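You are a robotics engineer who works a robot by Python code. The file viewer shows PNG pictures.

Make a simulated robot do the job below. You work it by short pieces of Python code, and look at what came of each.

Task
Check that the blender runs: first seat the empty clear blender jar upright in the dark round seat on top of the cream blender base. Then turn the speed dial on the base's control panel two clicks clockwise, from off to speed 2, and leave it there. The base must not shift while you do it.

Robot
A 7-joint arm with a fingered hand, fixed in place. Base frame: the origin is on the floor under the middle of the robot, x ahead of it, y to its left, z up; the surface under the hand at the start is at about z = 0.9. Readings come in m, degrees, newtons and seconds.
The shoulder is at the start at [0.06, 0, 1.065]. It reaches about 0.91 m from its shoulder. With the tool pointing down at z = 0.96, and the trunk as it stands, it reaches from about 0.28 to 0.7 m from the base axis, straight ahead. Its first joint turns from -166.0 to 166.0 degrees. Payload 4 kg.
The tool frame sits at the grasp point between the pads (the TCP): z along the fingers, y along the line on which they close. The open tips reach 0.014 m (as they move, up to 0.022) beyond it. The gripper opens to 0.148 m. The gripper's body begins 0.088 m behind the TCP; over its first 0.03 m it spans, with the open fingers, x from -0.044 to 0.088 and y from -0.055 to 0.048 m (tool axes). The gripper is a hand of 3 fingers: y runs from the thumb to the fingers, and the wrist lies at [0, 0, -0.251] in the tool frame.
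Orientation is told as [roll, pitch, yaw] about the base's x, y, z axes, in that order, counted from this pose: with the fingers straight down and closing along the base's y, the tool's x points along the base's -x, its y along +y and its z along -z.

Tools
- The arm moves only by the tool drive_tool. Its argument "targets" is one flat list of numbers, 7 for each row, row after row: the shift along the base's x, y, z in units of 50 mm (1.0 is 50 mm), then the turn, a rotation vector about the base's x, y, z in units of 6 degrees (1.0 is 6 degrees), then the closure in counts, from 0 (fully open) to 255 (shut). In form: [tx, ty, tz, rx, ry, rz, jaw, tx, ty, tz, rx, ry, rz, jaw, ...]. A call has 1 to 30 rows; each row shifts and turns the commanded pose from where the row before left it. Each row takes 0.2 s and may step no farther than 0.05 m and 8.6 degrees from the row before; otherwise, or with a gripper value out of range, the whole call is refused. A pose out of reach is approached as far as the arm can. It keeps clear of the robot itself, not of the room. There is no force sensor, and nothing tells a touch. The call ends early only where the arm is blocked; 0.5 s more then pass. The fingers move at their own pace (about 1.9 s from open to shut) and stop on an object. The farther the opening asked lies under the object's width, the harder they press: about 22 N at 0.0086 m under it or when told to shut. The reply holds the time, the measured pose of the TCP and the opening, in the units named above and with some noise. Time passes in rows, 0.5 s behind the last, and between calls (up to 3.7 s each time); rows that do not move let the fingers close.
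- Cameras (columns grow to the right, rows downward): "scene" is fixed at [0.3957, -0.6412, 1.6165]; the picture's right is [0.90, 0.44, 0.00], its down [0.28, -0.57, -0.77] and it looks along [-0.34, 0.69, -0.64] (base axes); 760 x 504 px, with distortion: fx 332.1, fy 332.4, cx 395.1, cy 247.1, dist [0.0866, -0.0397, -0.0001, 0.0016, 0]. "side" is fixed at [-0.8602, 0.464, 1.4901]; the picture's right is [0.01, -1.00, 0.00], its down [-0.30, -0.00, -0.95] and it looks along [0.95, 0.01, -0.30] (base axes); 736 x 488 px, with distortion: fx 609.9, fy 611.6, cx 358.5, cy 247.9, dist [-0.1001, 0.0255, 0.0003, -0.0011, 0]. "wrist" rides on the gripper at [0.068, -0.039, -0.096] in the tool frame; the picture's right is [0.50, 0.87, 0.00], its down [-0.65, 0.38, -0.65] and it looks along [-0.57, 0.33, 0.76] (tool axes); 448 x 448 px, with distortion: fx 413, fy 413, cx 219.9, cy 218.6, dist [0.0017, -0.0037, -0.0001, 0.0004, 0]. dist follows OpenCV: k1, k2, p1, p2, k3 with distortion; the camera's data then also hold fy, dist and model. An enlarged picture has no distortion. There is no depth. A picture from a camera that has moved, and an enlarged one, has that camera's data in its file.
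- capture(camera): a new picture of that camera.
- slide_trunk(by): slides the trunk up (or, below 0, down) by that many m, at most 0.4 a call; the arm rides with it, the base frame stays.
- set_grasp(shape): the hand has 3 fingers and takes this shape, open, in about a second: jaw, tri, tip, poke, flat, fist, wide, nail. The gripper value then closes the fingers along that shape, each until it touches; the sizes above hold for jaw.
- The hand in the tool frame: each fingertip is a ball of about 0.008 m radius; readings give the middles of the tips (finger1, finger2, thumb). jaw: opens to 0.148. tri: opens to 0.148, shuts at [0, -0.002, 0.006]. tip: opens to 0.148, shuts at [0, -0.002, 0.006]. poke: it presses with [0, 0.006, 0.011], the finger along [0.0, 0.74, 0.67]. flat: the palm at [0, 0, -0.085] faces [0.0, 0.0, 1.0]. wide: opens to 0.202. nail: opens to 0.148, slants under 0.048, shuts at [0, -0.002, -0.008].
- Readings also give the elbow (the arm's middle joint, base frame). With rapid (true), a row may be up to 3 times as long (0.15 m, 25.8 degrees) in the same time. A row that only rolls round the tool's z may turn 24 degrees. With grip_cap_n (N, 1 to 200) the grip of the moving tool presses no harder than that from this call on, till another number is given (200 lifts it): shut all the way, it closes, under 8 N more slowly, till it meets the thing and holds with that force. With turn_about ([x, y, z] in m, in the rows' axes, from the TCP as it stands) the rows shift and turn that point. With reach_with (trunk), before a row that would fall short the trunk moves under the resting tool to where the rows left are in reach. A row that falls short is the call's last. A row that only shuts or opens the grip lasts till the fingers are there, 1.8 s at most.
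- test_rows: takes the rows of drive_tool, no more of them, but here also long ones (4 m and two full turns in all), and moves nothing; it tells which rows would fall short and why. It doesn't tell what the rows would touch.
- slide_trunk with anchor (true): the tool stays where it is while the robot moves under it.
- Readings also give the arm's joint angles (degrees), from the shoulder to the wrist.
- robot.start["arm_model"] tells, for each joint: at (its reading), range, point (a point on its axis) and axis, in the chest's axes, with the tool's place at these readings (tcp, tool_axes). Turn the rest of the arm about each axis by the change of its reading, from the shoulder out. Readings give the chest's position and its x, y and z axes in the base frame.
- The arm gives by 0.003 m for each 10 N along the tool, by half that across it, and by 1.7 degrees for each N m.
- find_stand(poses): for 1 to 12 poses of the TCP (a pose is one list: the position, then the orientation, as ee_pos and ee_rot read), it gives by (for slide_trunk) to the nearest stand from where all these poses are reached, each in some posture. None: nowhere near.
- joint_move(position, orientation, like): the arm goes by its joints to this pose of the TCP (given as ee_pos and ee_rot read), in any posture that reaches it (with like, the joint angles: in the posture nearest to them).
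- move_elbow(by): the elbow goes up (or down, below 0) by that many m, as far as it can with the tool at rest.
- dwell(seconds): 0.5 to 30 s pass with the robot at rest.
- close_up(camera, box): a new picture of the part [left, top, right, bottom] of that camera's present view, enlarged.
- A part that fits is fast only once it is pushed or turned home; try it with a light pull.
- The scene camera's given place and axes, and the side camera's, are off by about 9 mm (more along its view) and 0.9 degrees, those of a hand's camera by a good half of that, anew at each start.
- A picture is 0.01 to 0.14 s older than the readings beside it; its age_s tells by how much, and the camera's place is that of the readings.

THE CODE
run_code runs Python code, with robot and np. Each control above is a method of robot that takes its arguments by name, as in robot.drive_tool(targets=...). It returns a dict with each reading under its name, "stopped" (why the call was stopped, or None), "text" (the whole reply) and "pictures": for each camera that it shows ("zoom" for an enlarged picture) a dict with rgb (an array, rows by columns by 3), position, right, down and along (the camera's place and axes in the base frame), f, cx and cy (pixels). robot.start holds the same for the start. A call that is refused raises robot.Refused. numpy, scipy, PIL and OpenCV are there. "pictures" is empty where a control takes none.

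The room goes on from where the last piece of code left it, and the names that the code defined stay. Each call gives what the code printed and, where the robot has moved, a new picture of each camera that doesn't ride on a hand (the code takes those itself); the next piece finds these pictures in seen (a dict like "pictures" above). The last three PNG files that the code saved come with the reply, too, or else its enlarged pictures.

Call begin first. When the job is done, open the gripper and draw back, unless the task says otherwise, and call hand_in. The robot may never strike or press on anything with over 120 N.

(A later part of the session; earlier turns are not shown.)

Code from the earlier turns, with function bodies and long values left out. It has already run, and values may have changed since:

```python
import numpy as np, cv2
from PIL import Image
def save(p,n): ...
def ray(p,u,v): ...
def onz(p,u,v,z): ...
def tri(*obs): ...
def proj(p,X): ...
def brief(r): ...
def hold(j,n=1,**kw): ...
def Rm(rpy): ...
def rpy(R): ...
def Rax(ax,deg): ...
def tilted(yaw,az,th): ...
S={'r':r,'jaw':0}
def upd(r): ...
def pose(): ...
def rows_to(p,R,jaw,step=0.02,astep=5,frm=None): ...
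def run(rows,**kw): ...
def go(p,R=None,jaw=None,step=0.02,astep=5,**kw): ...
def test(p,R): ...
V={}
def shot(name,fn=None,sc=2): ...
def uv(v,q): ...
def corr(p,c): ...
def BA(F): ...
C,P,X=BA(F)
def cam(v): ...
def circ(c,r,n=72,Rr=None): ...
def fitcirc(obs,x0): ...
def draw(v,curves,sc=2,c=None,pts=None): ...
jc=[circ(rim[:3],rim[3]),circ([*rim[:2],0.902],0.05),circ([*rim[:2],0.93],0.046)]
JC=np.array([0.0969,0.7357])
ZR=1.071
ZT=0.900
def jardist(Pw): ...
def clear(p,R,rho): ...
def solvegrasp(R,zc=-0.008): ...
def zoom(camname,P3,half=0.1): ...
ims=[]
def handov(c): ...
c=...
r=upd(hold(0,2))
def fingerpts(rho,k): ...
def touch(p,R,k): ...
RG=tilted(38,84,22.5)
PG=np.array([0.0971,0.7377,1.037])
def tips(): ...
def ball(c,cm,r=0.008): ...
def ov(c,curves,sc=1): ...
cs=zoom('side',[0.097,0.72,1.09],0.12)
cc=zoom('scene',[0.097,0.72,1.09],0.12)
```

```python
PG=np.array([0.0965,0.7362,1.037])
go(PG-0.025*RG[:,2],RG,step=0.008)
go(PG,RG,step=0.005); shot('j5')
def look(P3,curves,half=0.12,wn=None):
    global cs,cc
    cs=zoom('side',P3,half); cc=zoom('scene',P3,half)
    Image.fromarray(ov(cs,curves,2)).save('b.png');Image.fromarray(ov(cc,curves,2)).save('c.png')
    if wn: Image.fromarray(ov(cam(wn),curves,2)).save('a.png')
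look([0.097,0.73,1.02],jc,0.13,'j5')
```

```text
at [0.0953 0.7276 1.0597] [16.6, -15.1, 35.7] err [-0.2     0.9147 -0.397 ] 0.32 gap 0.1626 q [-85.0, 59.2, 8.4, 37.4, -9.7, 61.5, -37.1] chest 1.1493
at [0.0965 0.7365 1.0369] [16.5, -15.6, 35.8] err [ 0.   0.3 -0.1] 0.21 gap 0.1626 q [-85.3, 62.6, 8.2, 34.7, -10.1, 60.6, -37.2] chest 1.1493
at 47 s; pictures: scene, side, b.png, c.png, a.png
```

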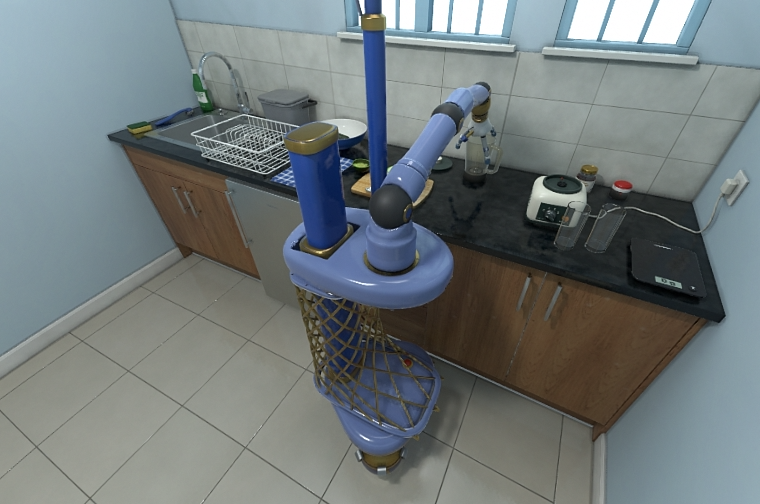

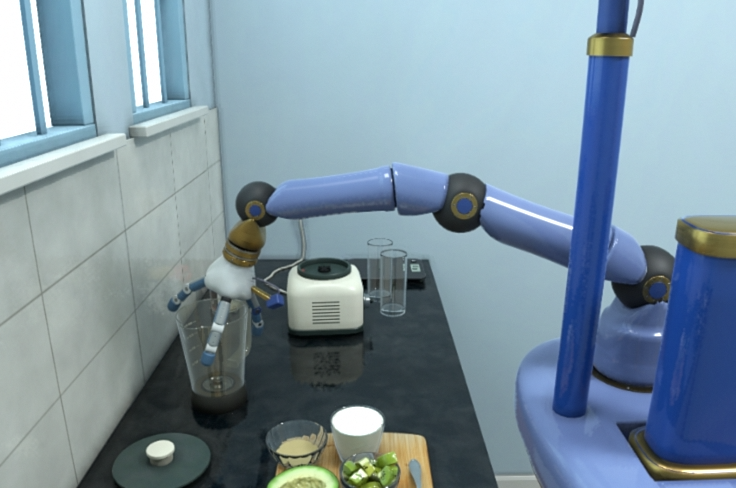

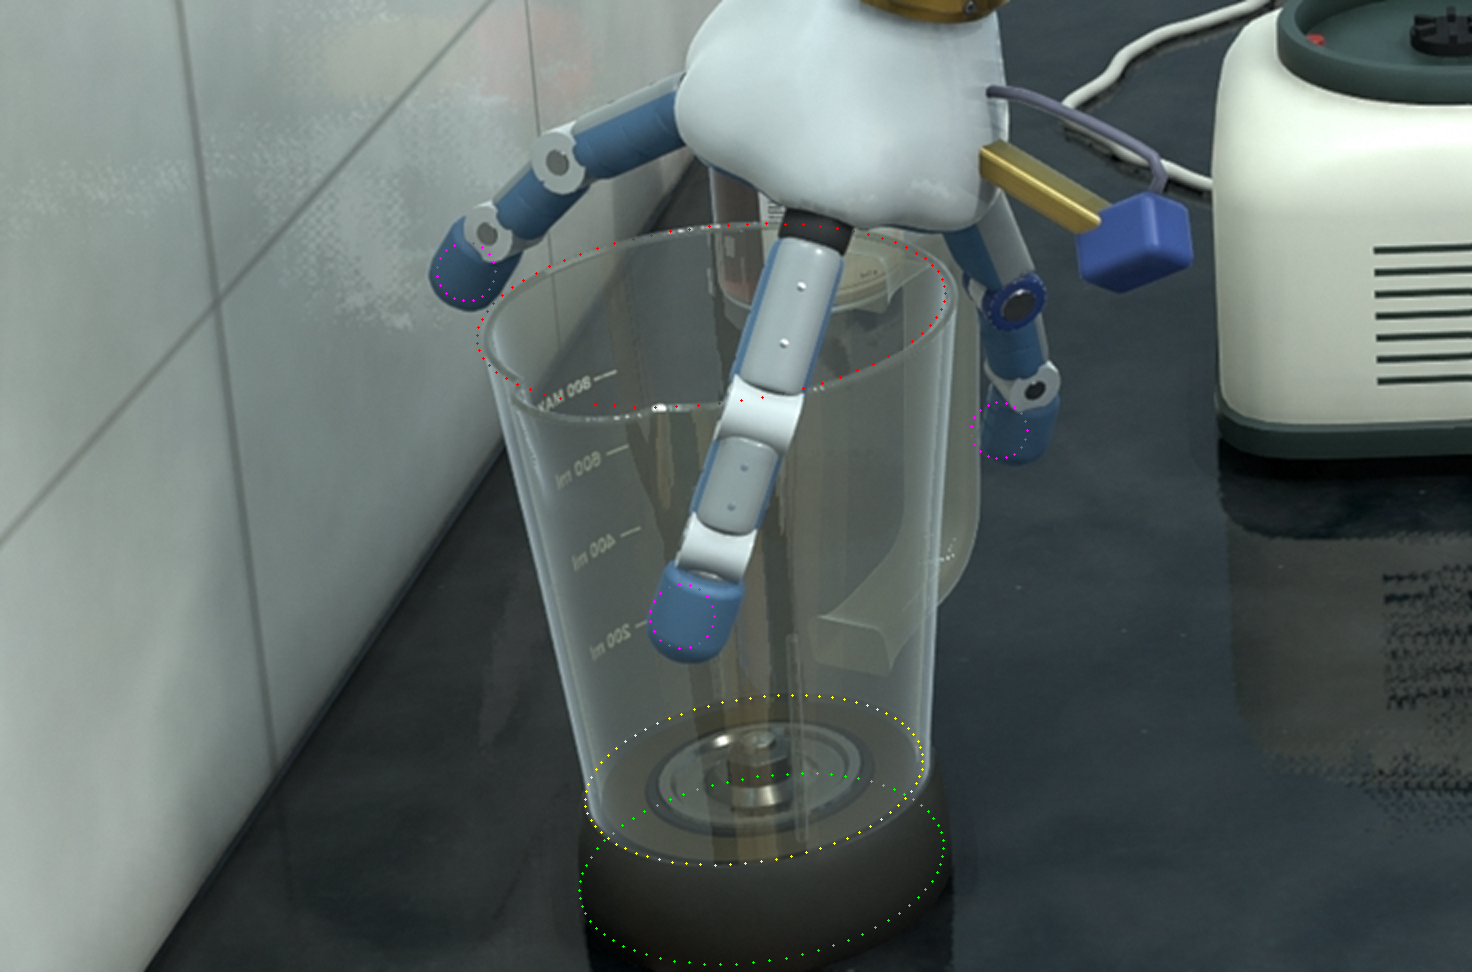

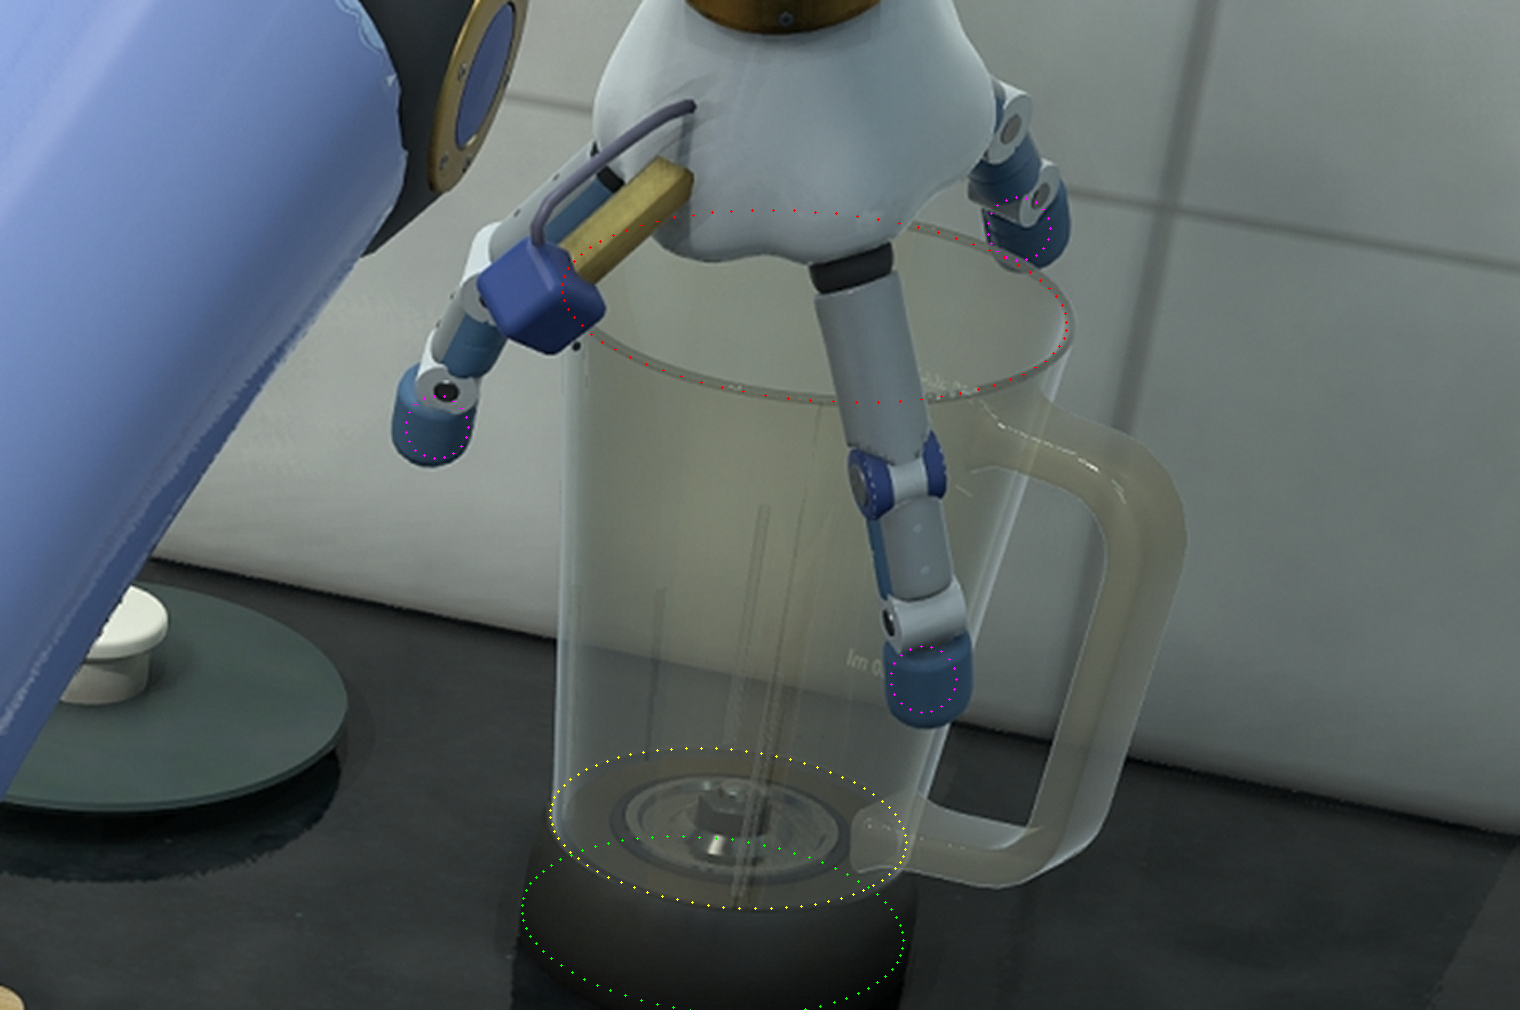

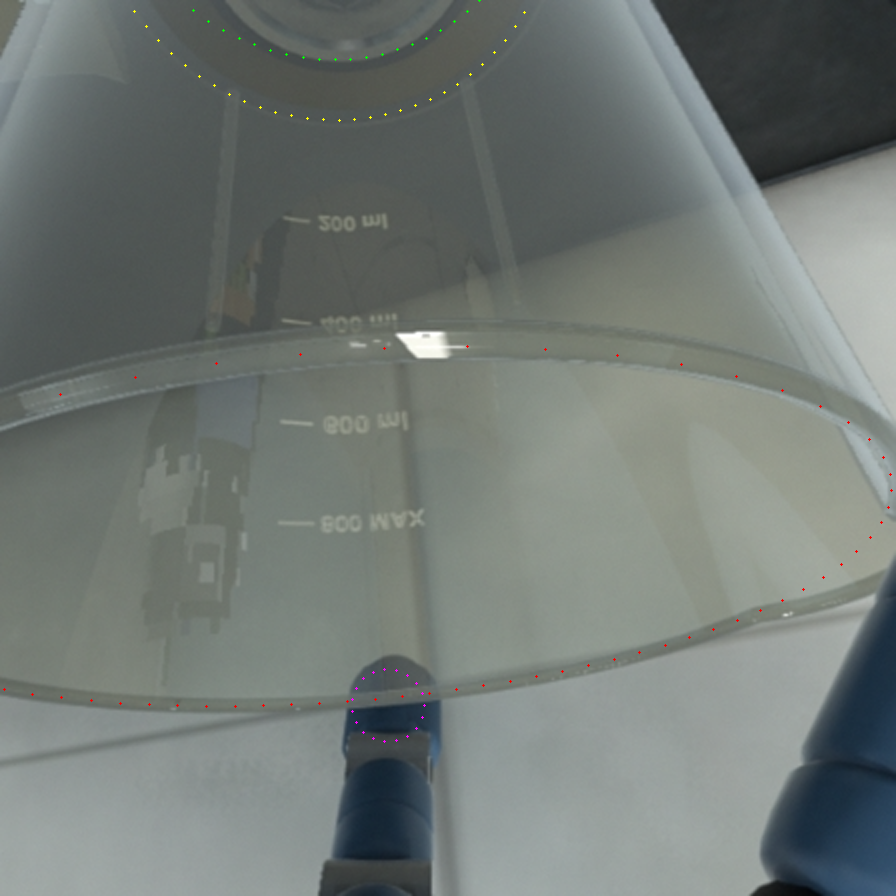

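```python
def rhos(r): return [(round(float(np.hypot(*t[:2])),4),t[2]) for t in np.array(r['fingertips']).tolist()]
go(PG+[0,0.0015,-0.001],RG,step=0.005)
for j in (65,78,90,100):
    r=upd(hold(j,2,grip_cap_n=6)); S['jaw']=j; print(j,r['finger_gap'],rhos(r),r['ee_pos'],r['ee_rot'])
shot('j6'); look([0.097,0.73,1.0],jc,0.13,'j6')
```

```text
at [0.0955 0.7364 1.0364] [16.5, -15.6, 35.8] err [-1.  -1.3  0.4] 0.21 gap 0.1626 q [-85.4, 63.1, 8.2, 33.9, -10.1, 60.9, -37.2] chest 1.1493
65 0.1496 [(0.0826, 0.0044), (0.083, 0.005), (0.0833, 0.0049)] [0.0958, 0.7363, 1.0364] [16.5, -15.6, 35.9]
78 0.1385 [(0.071, 0.0082), (0.0767, 0.0065), (0.0721, 0.0076)] [0.0962, 0.7379, 1.0372] [16.8, -15.6, 35.7]
90 0.1392 [(0.07, 0.0084), (0.0767, 0.0065), (0.073, 0.0077)] [0.0961, 0.7377, 1.0375] [16.9, -15.5, 35.7]
100 0.1376 [(0.0697, 0.0076), (0.0767, 0.0065), (0.0722, 0.0077)] [0.0965, 0.7378, 1.0375] [16.9, -15.6, 35.6]
at 51 s; pictures: scene, side, b.png, c.png, a.png
```

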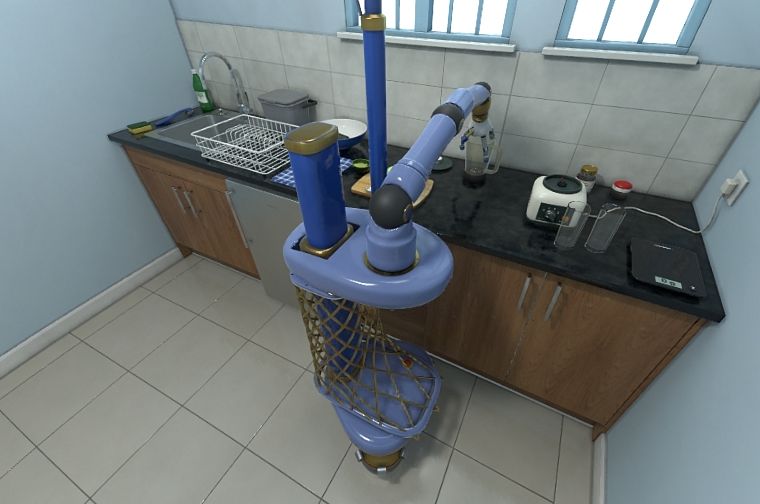

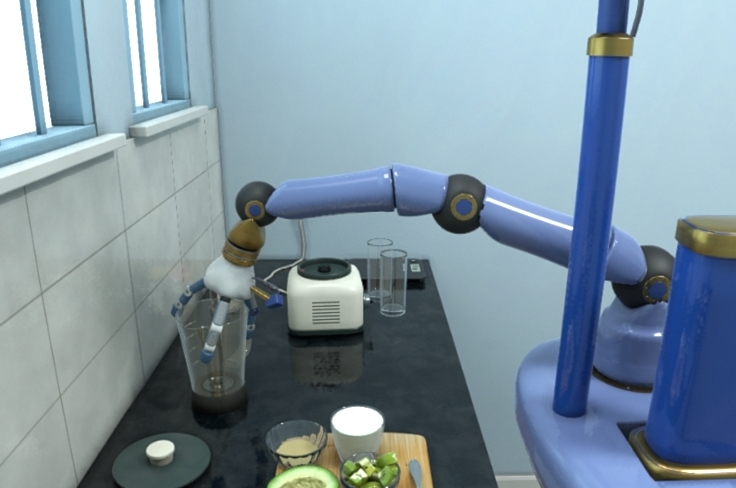

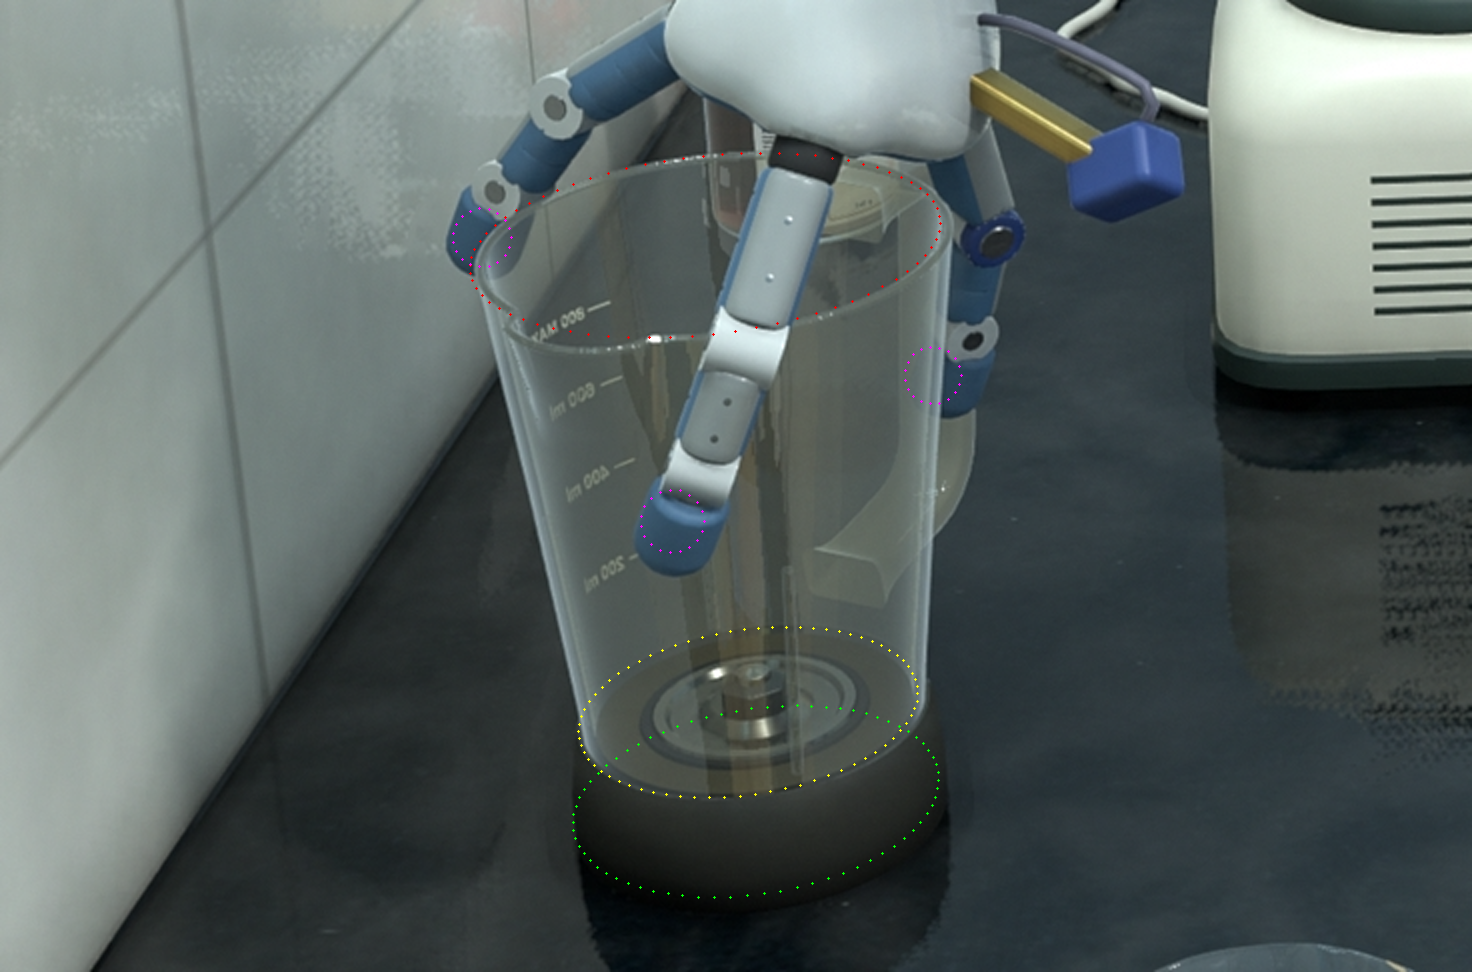

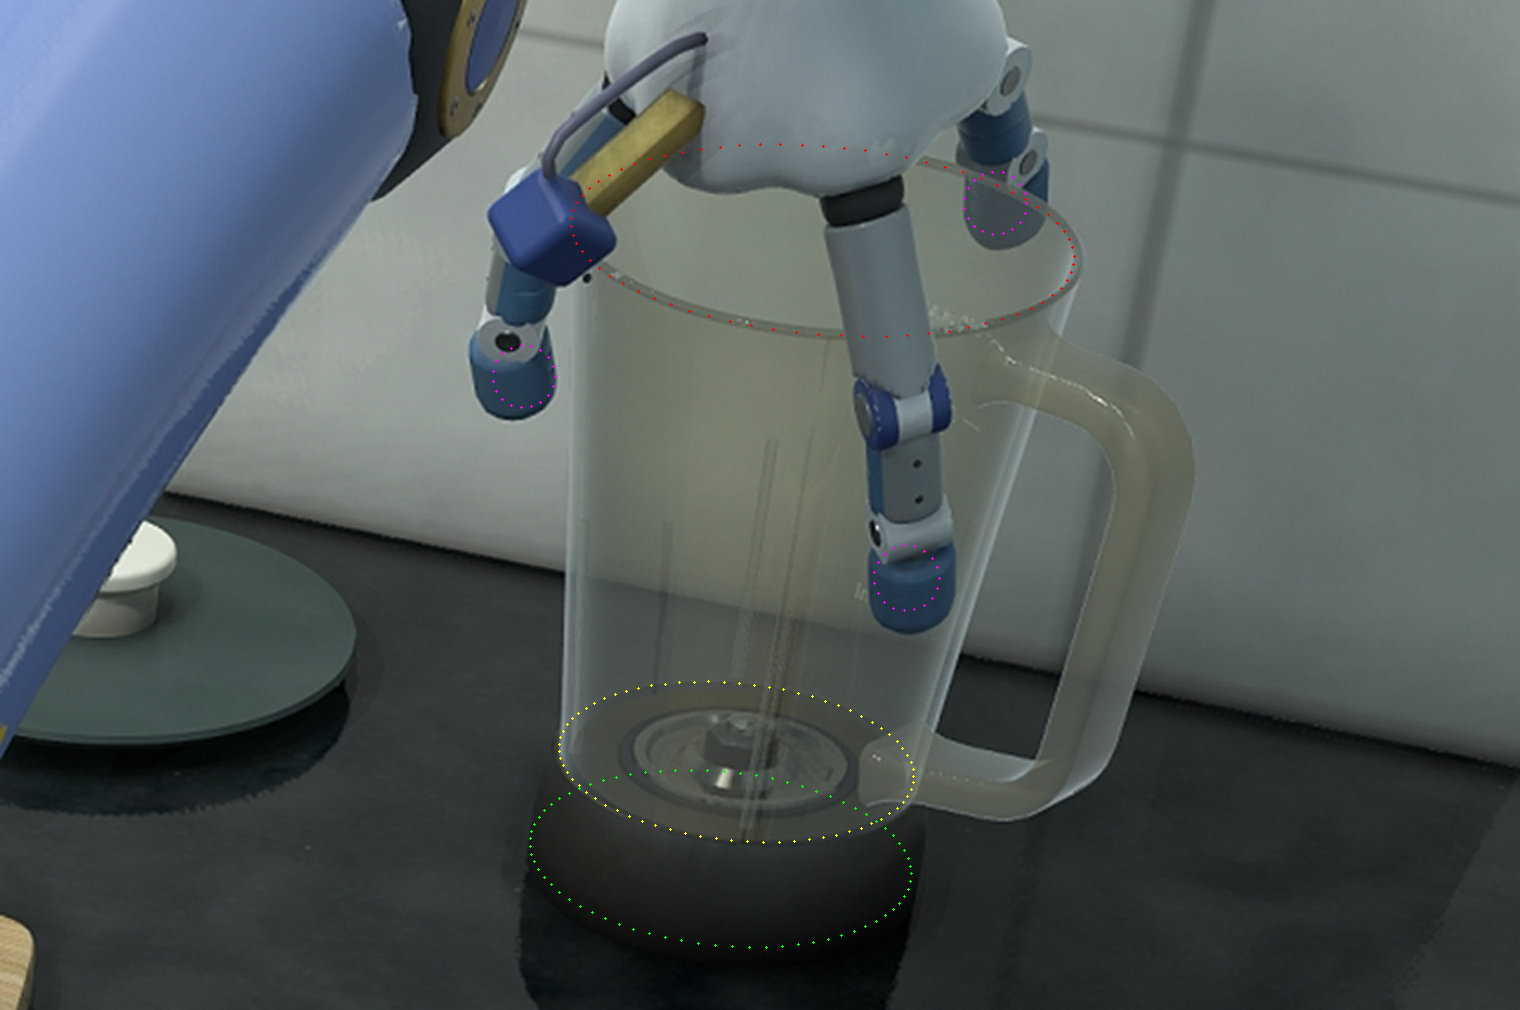

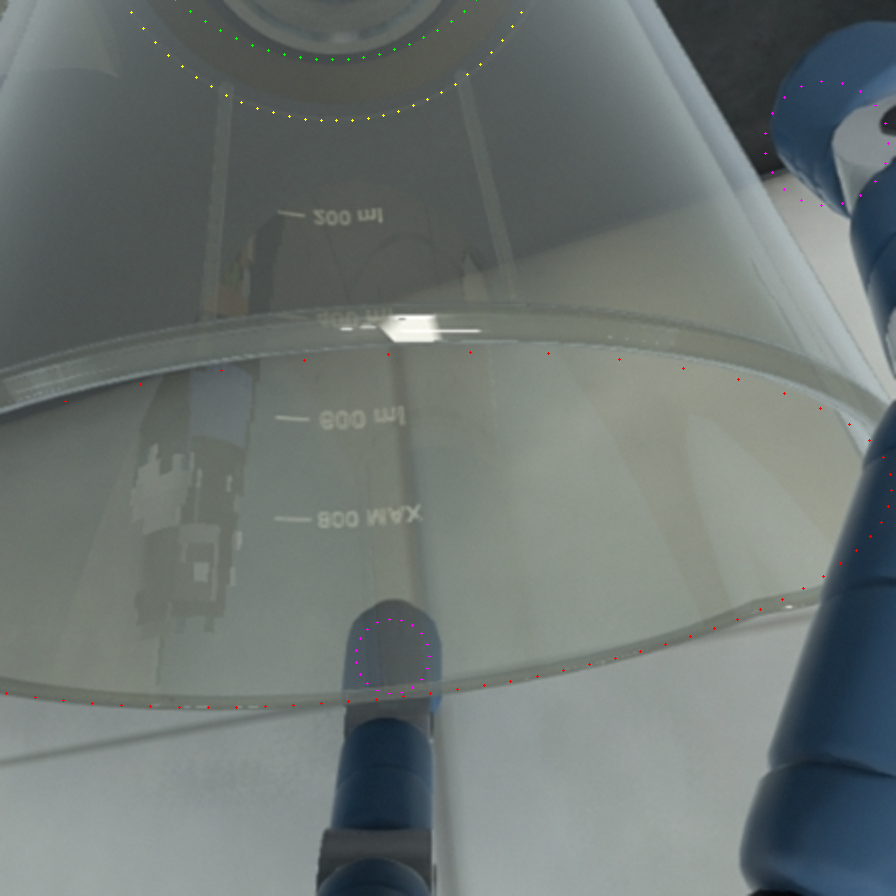

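```python
for cap in (12,22):
    r=upd(hold(150,3,grip_cap_n=cap)); S['jaw']=150; print(cap,r['finger_gap'],rhos(r),r['ee_pos'],r['ee_rot'])
shot('j7')
Pc,Rc=pose()
go(Pc+[0,-0.002,0.015],Rc,step=0.004); print(rhos(S['r']))
r=upd(robot.dwell(seconds=1)); shot('j8')
# jar frame in tool frame as at closing
Tj=(Rc.T@(np.r_[JC,ZT]-Pc), Rc.T)
def jarcurves(T=None):
    T=T or Tj; p,R=pose(); o=p+R@T[0]; Q=R@T[1]
    return [circ(o+Q@[0,0,0.1713],0.0612,72,Q),circ(o+Q@[0,0,0.0],0.0515,72,Q),circ(o+Q@[0,0,0.03],0.046,72,Q)]
look([0.097,0.73,1.0],jarcurves(),0.14)
Image.fromarray(np.hstack([draw('j7',jc),ov(cam('j8'),jarcurves(),2)])).save('a.png')
```

```text
12 0.1336 [(0.0642, 0.0084), (0.0739, 0.007), (0.0689, 0.0091)] [0.0963, 0.7372, 1.039] [16.8, -15.6, 35.7]
22 0.1286 [(0.0618, 0.0099), (0.0708, 0.0068), (0.0683, 0.0091)] [0.0963, 0.7372, 1.0393] [16.8, -15.6, 35.8]
at [0.0956 0.7357 1.0508] [16.8, -15.2, 35.7] err [-0.7  0.5 -3.5] 0.41 gap 0.1281 q [-85.2, 62.6, 8.6, 32.2, -9.8, 63.0, -37.6] chest 1.1492
[(0.0636, 0.01), (0.0694, 0.0085), (0.0692, 0.0075)]
at 55 s; pictures: scene, side, b.png, c.png, a.png
```

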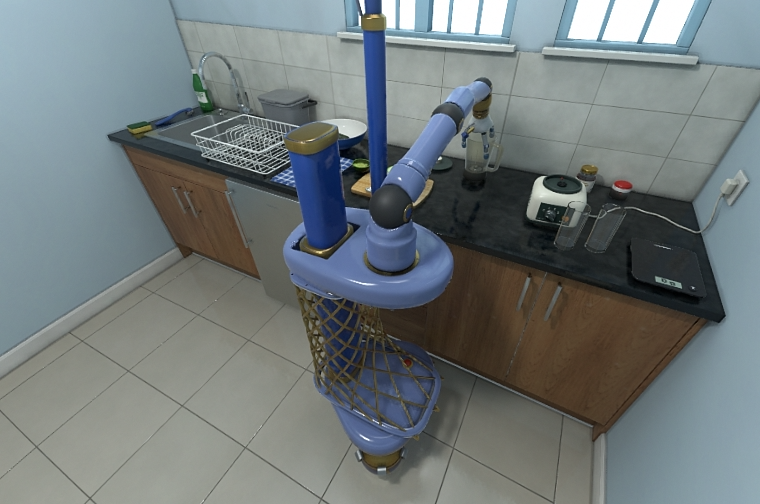

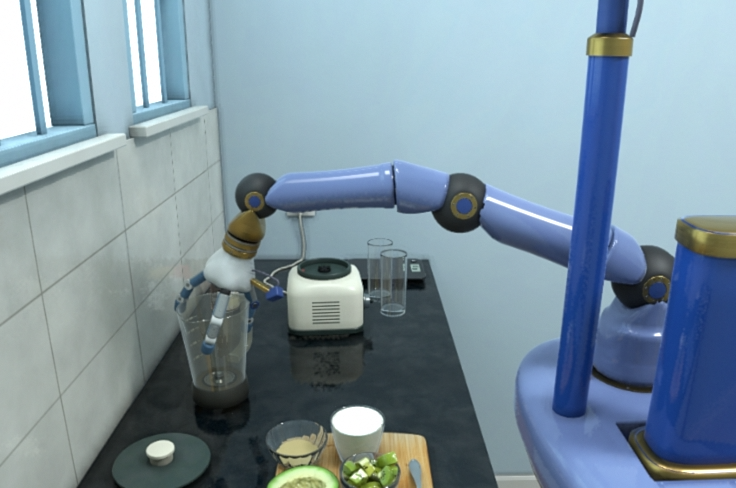

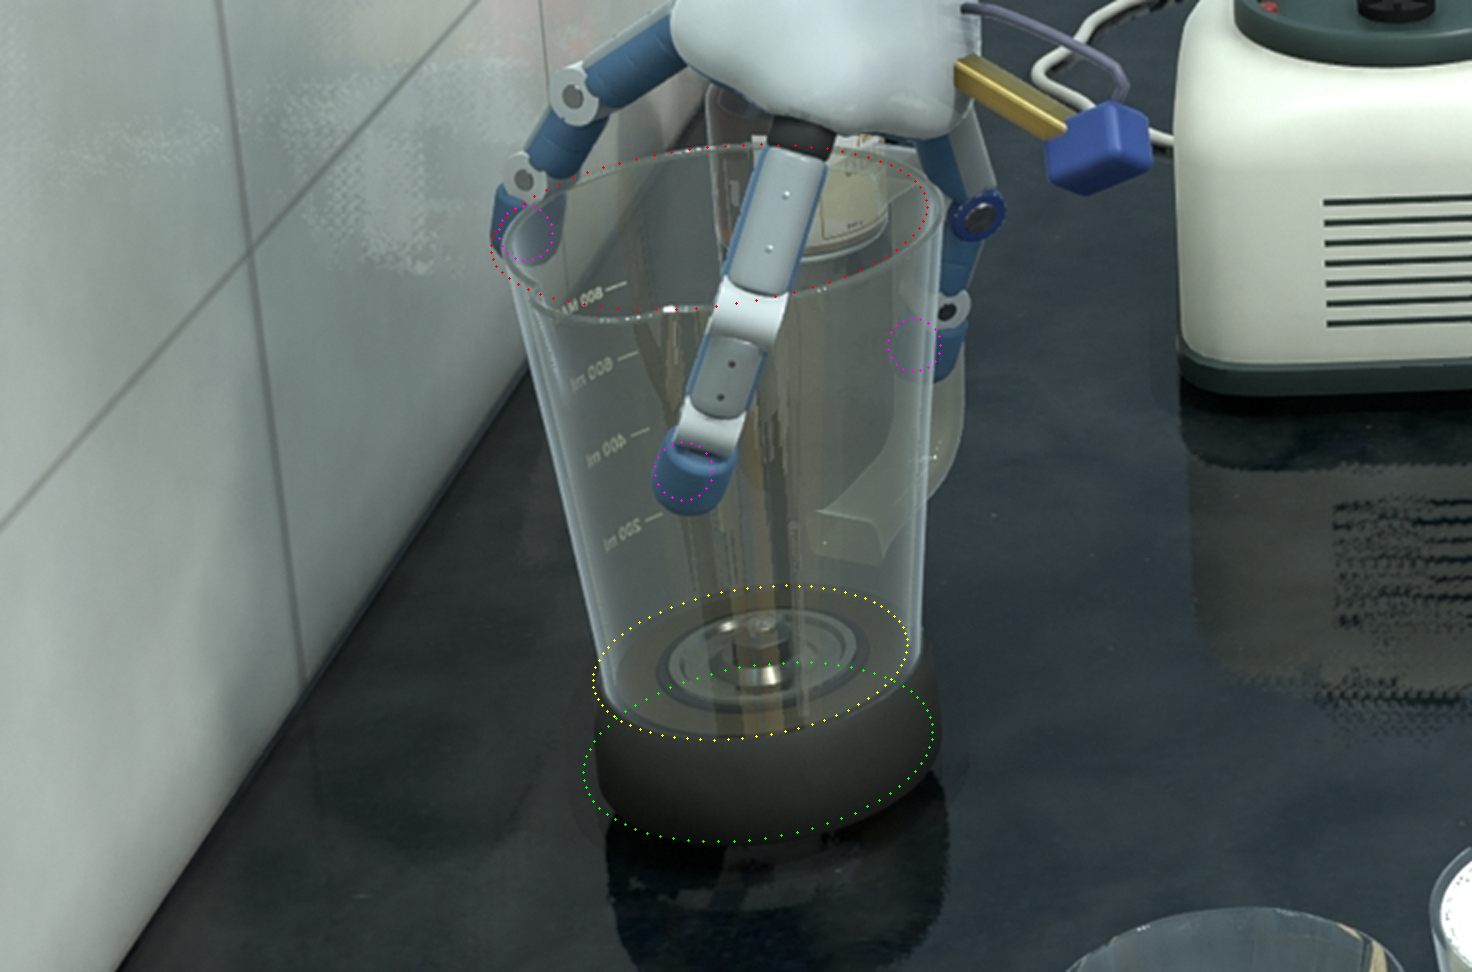

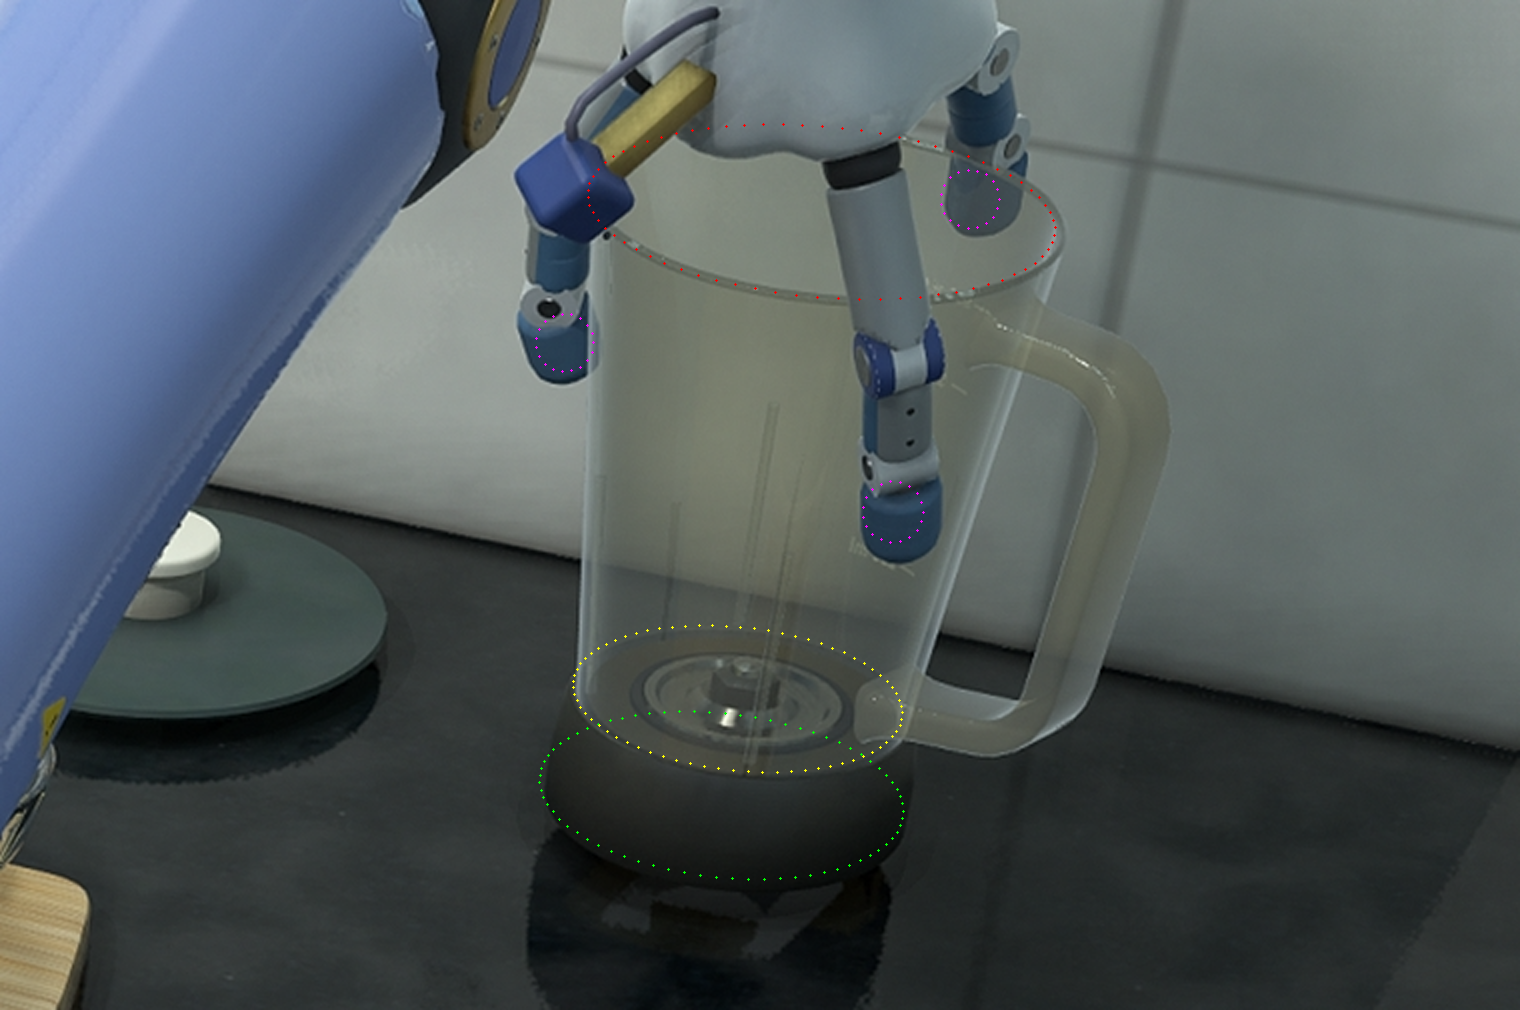

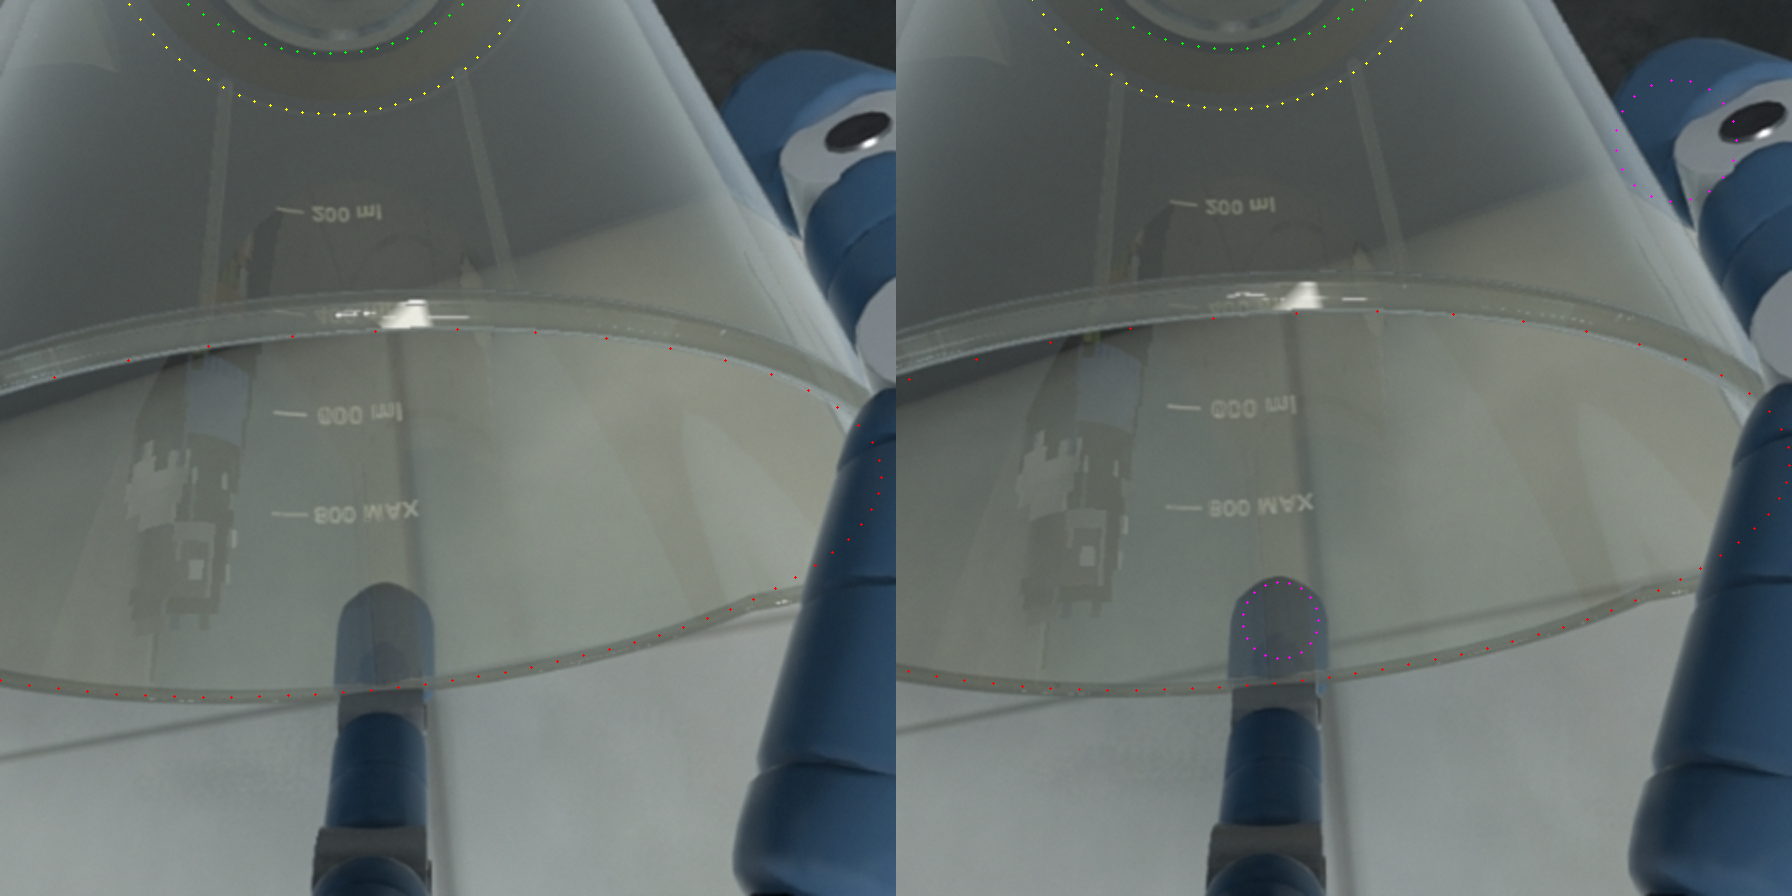

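```python
r=upd(robot.dwell(seconds=4)); shot('j9'); print(rhos(r))
def tool_for(bottom,yaw,T=None):
    T=T or Tj
    Q=Rax([0,0,1],yaw); R=Q@T[1].T
    return np.array(bottom)-R@T[0],R
def flow(a,b):
    ga,gb=[cv2.cvtColor(V[k]['rgb'],cv2.COLOR_RGB2GRAY) for k in (a,b)]
    out=[]
    for (u,v) in ((170,104),(175,254),(160,15)):
        t=ga[v-10:v+10,u-30:u+30]; v0=max(0,v-30); m=cv2.matchTemplate(gb[v0:v+30,u-50:u+50],t,cv2.TM_CCOEFF_NORMED); _,s,_,l=cv2.minMaxLoc(m)
        out.append((l[0]-20,l[1]+v0-(v-10),round(s,2)))
    return out
print('creep',flow('j8','j9'))
f=flow('j8','j9')
if max(abs(a[0])+abs(a[1]) for a in f)<=3:
    go(*tool_for([0.12,0.70,0.95],-2),step=0.01); print(rhos(S['r']))
    go(*tool_for([0.19,0.64,1.06],-11),step=0.012); print(rhos(S['r'])); shot('j10'); print(flow('j8','j10'))
    look([0.19,0.64,1.14],jarcurves(),0.14,'j10')
```

```text
[(0.0639, 0.01), (0.0693, 0.0074), (0.0692, 0.0075)]
creep [(0, -1, 0.96), (0, -1, 0.96), (0, -1, 0.99)]
at [0.1216 0.6997 1.0903] [16.9, -15.6, 33.8] err [ 2.1473 -1.82    1.    ] 0.1 gap 0.1283 q [-81.9, 49.9, 8.5, 49.9, -9.4, 57.8, -36.8] chest 1.1492
[(0.0639, 0.01), (0.0693, 0.0074), (0.0692, 0.0075)]
at [0.1881 0.6429 1.1993] [16.4, -15.7, 24.9] err [-1.5972  1.3131  0.    ] 0.4 gap 0.1287 q [-76.4, 38.3, 7.1, 51.3, -8.3, 68.3, -34.5] chest 1.1492
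[(0.0639, 0.01), (0.0693, 0.0074), (0.0689, 0.0094)]
[(2, -1, 0.85), (1, -2, 0.61), (3, -1, 0.77)]
at 65 s; pictures: scene, side, b.png, c.png, a.png
```

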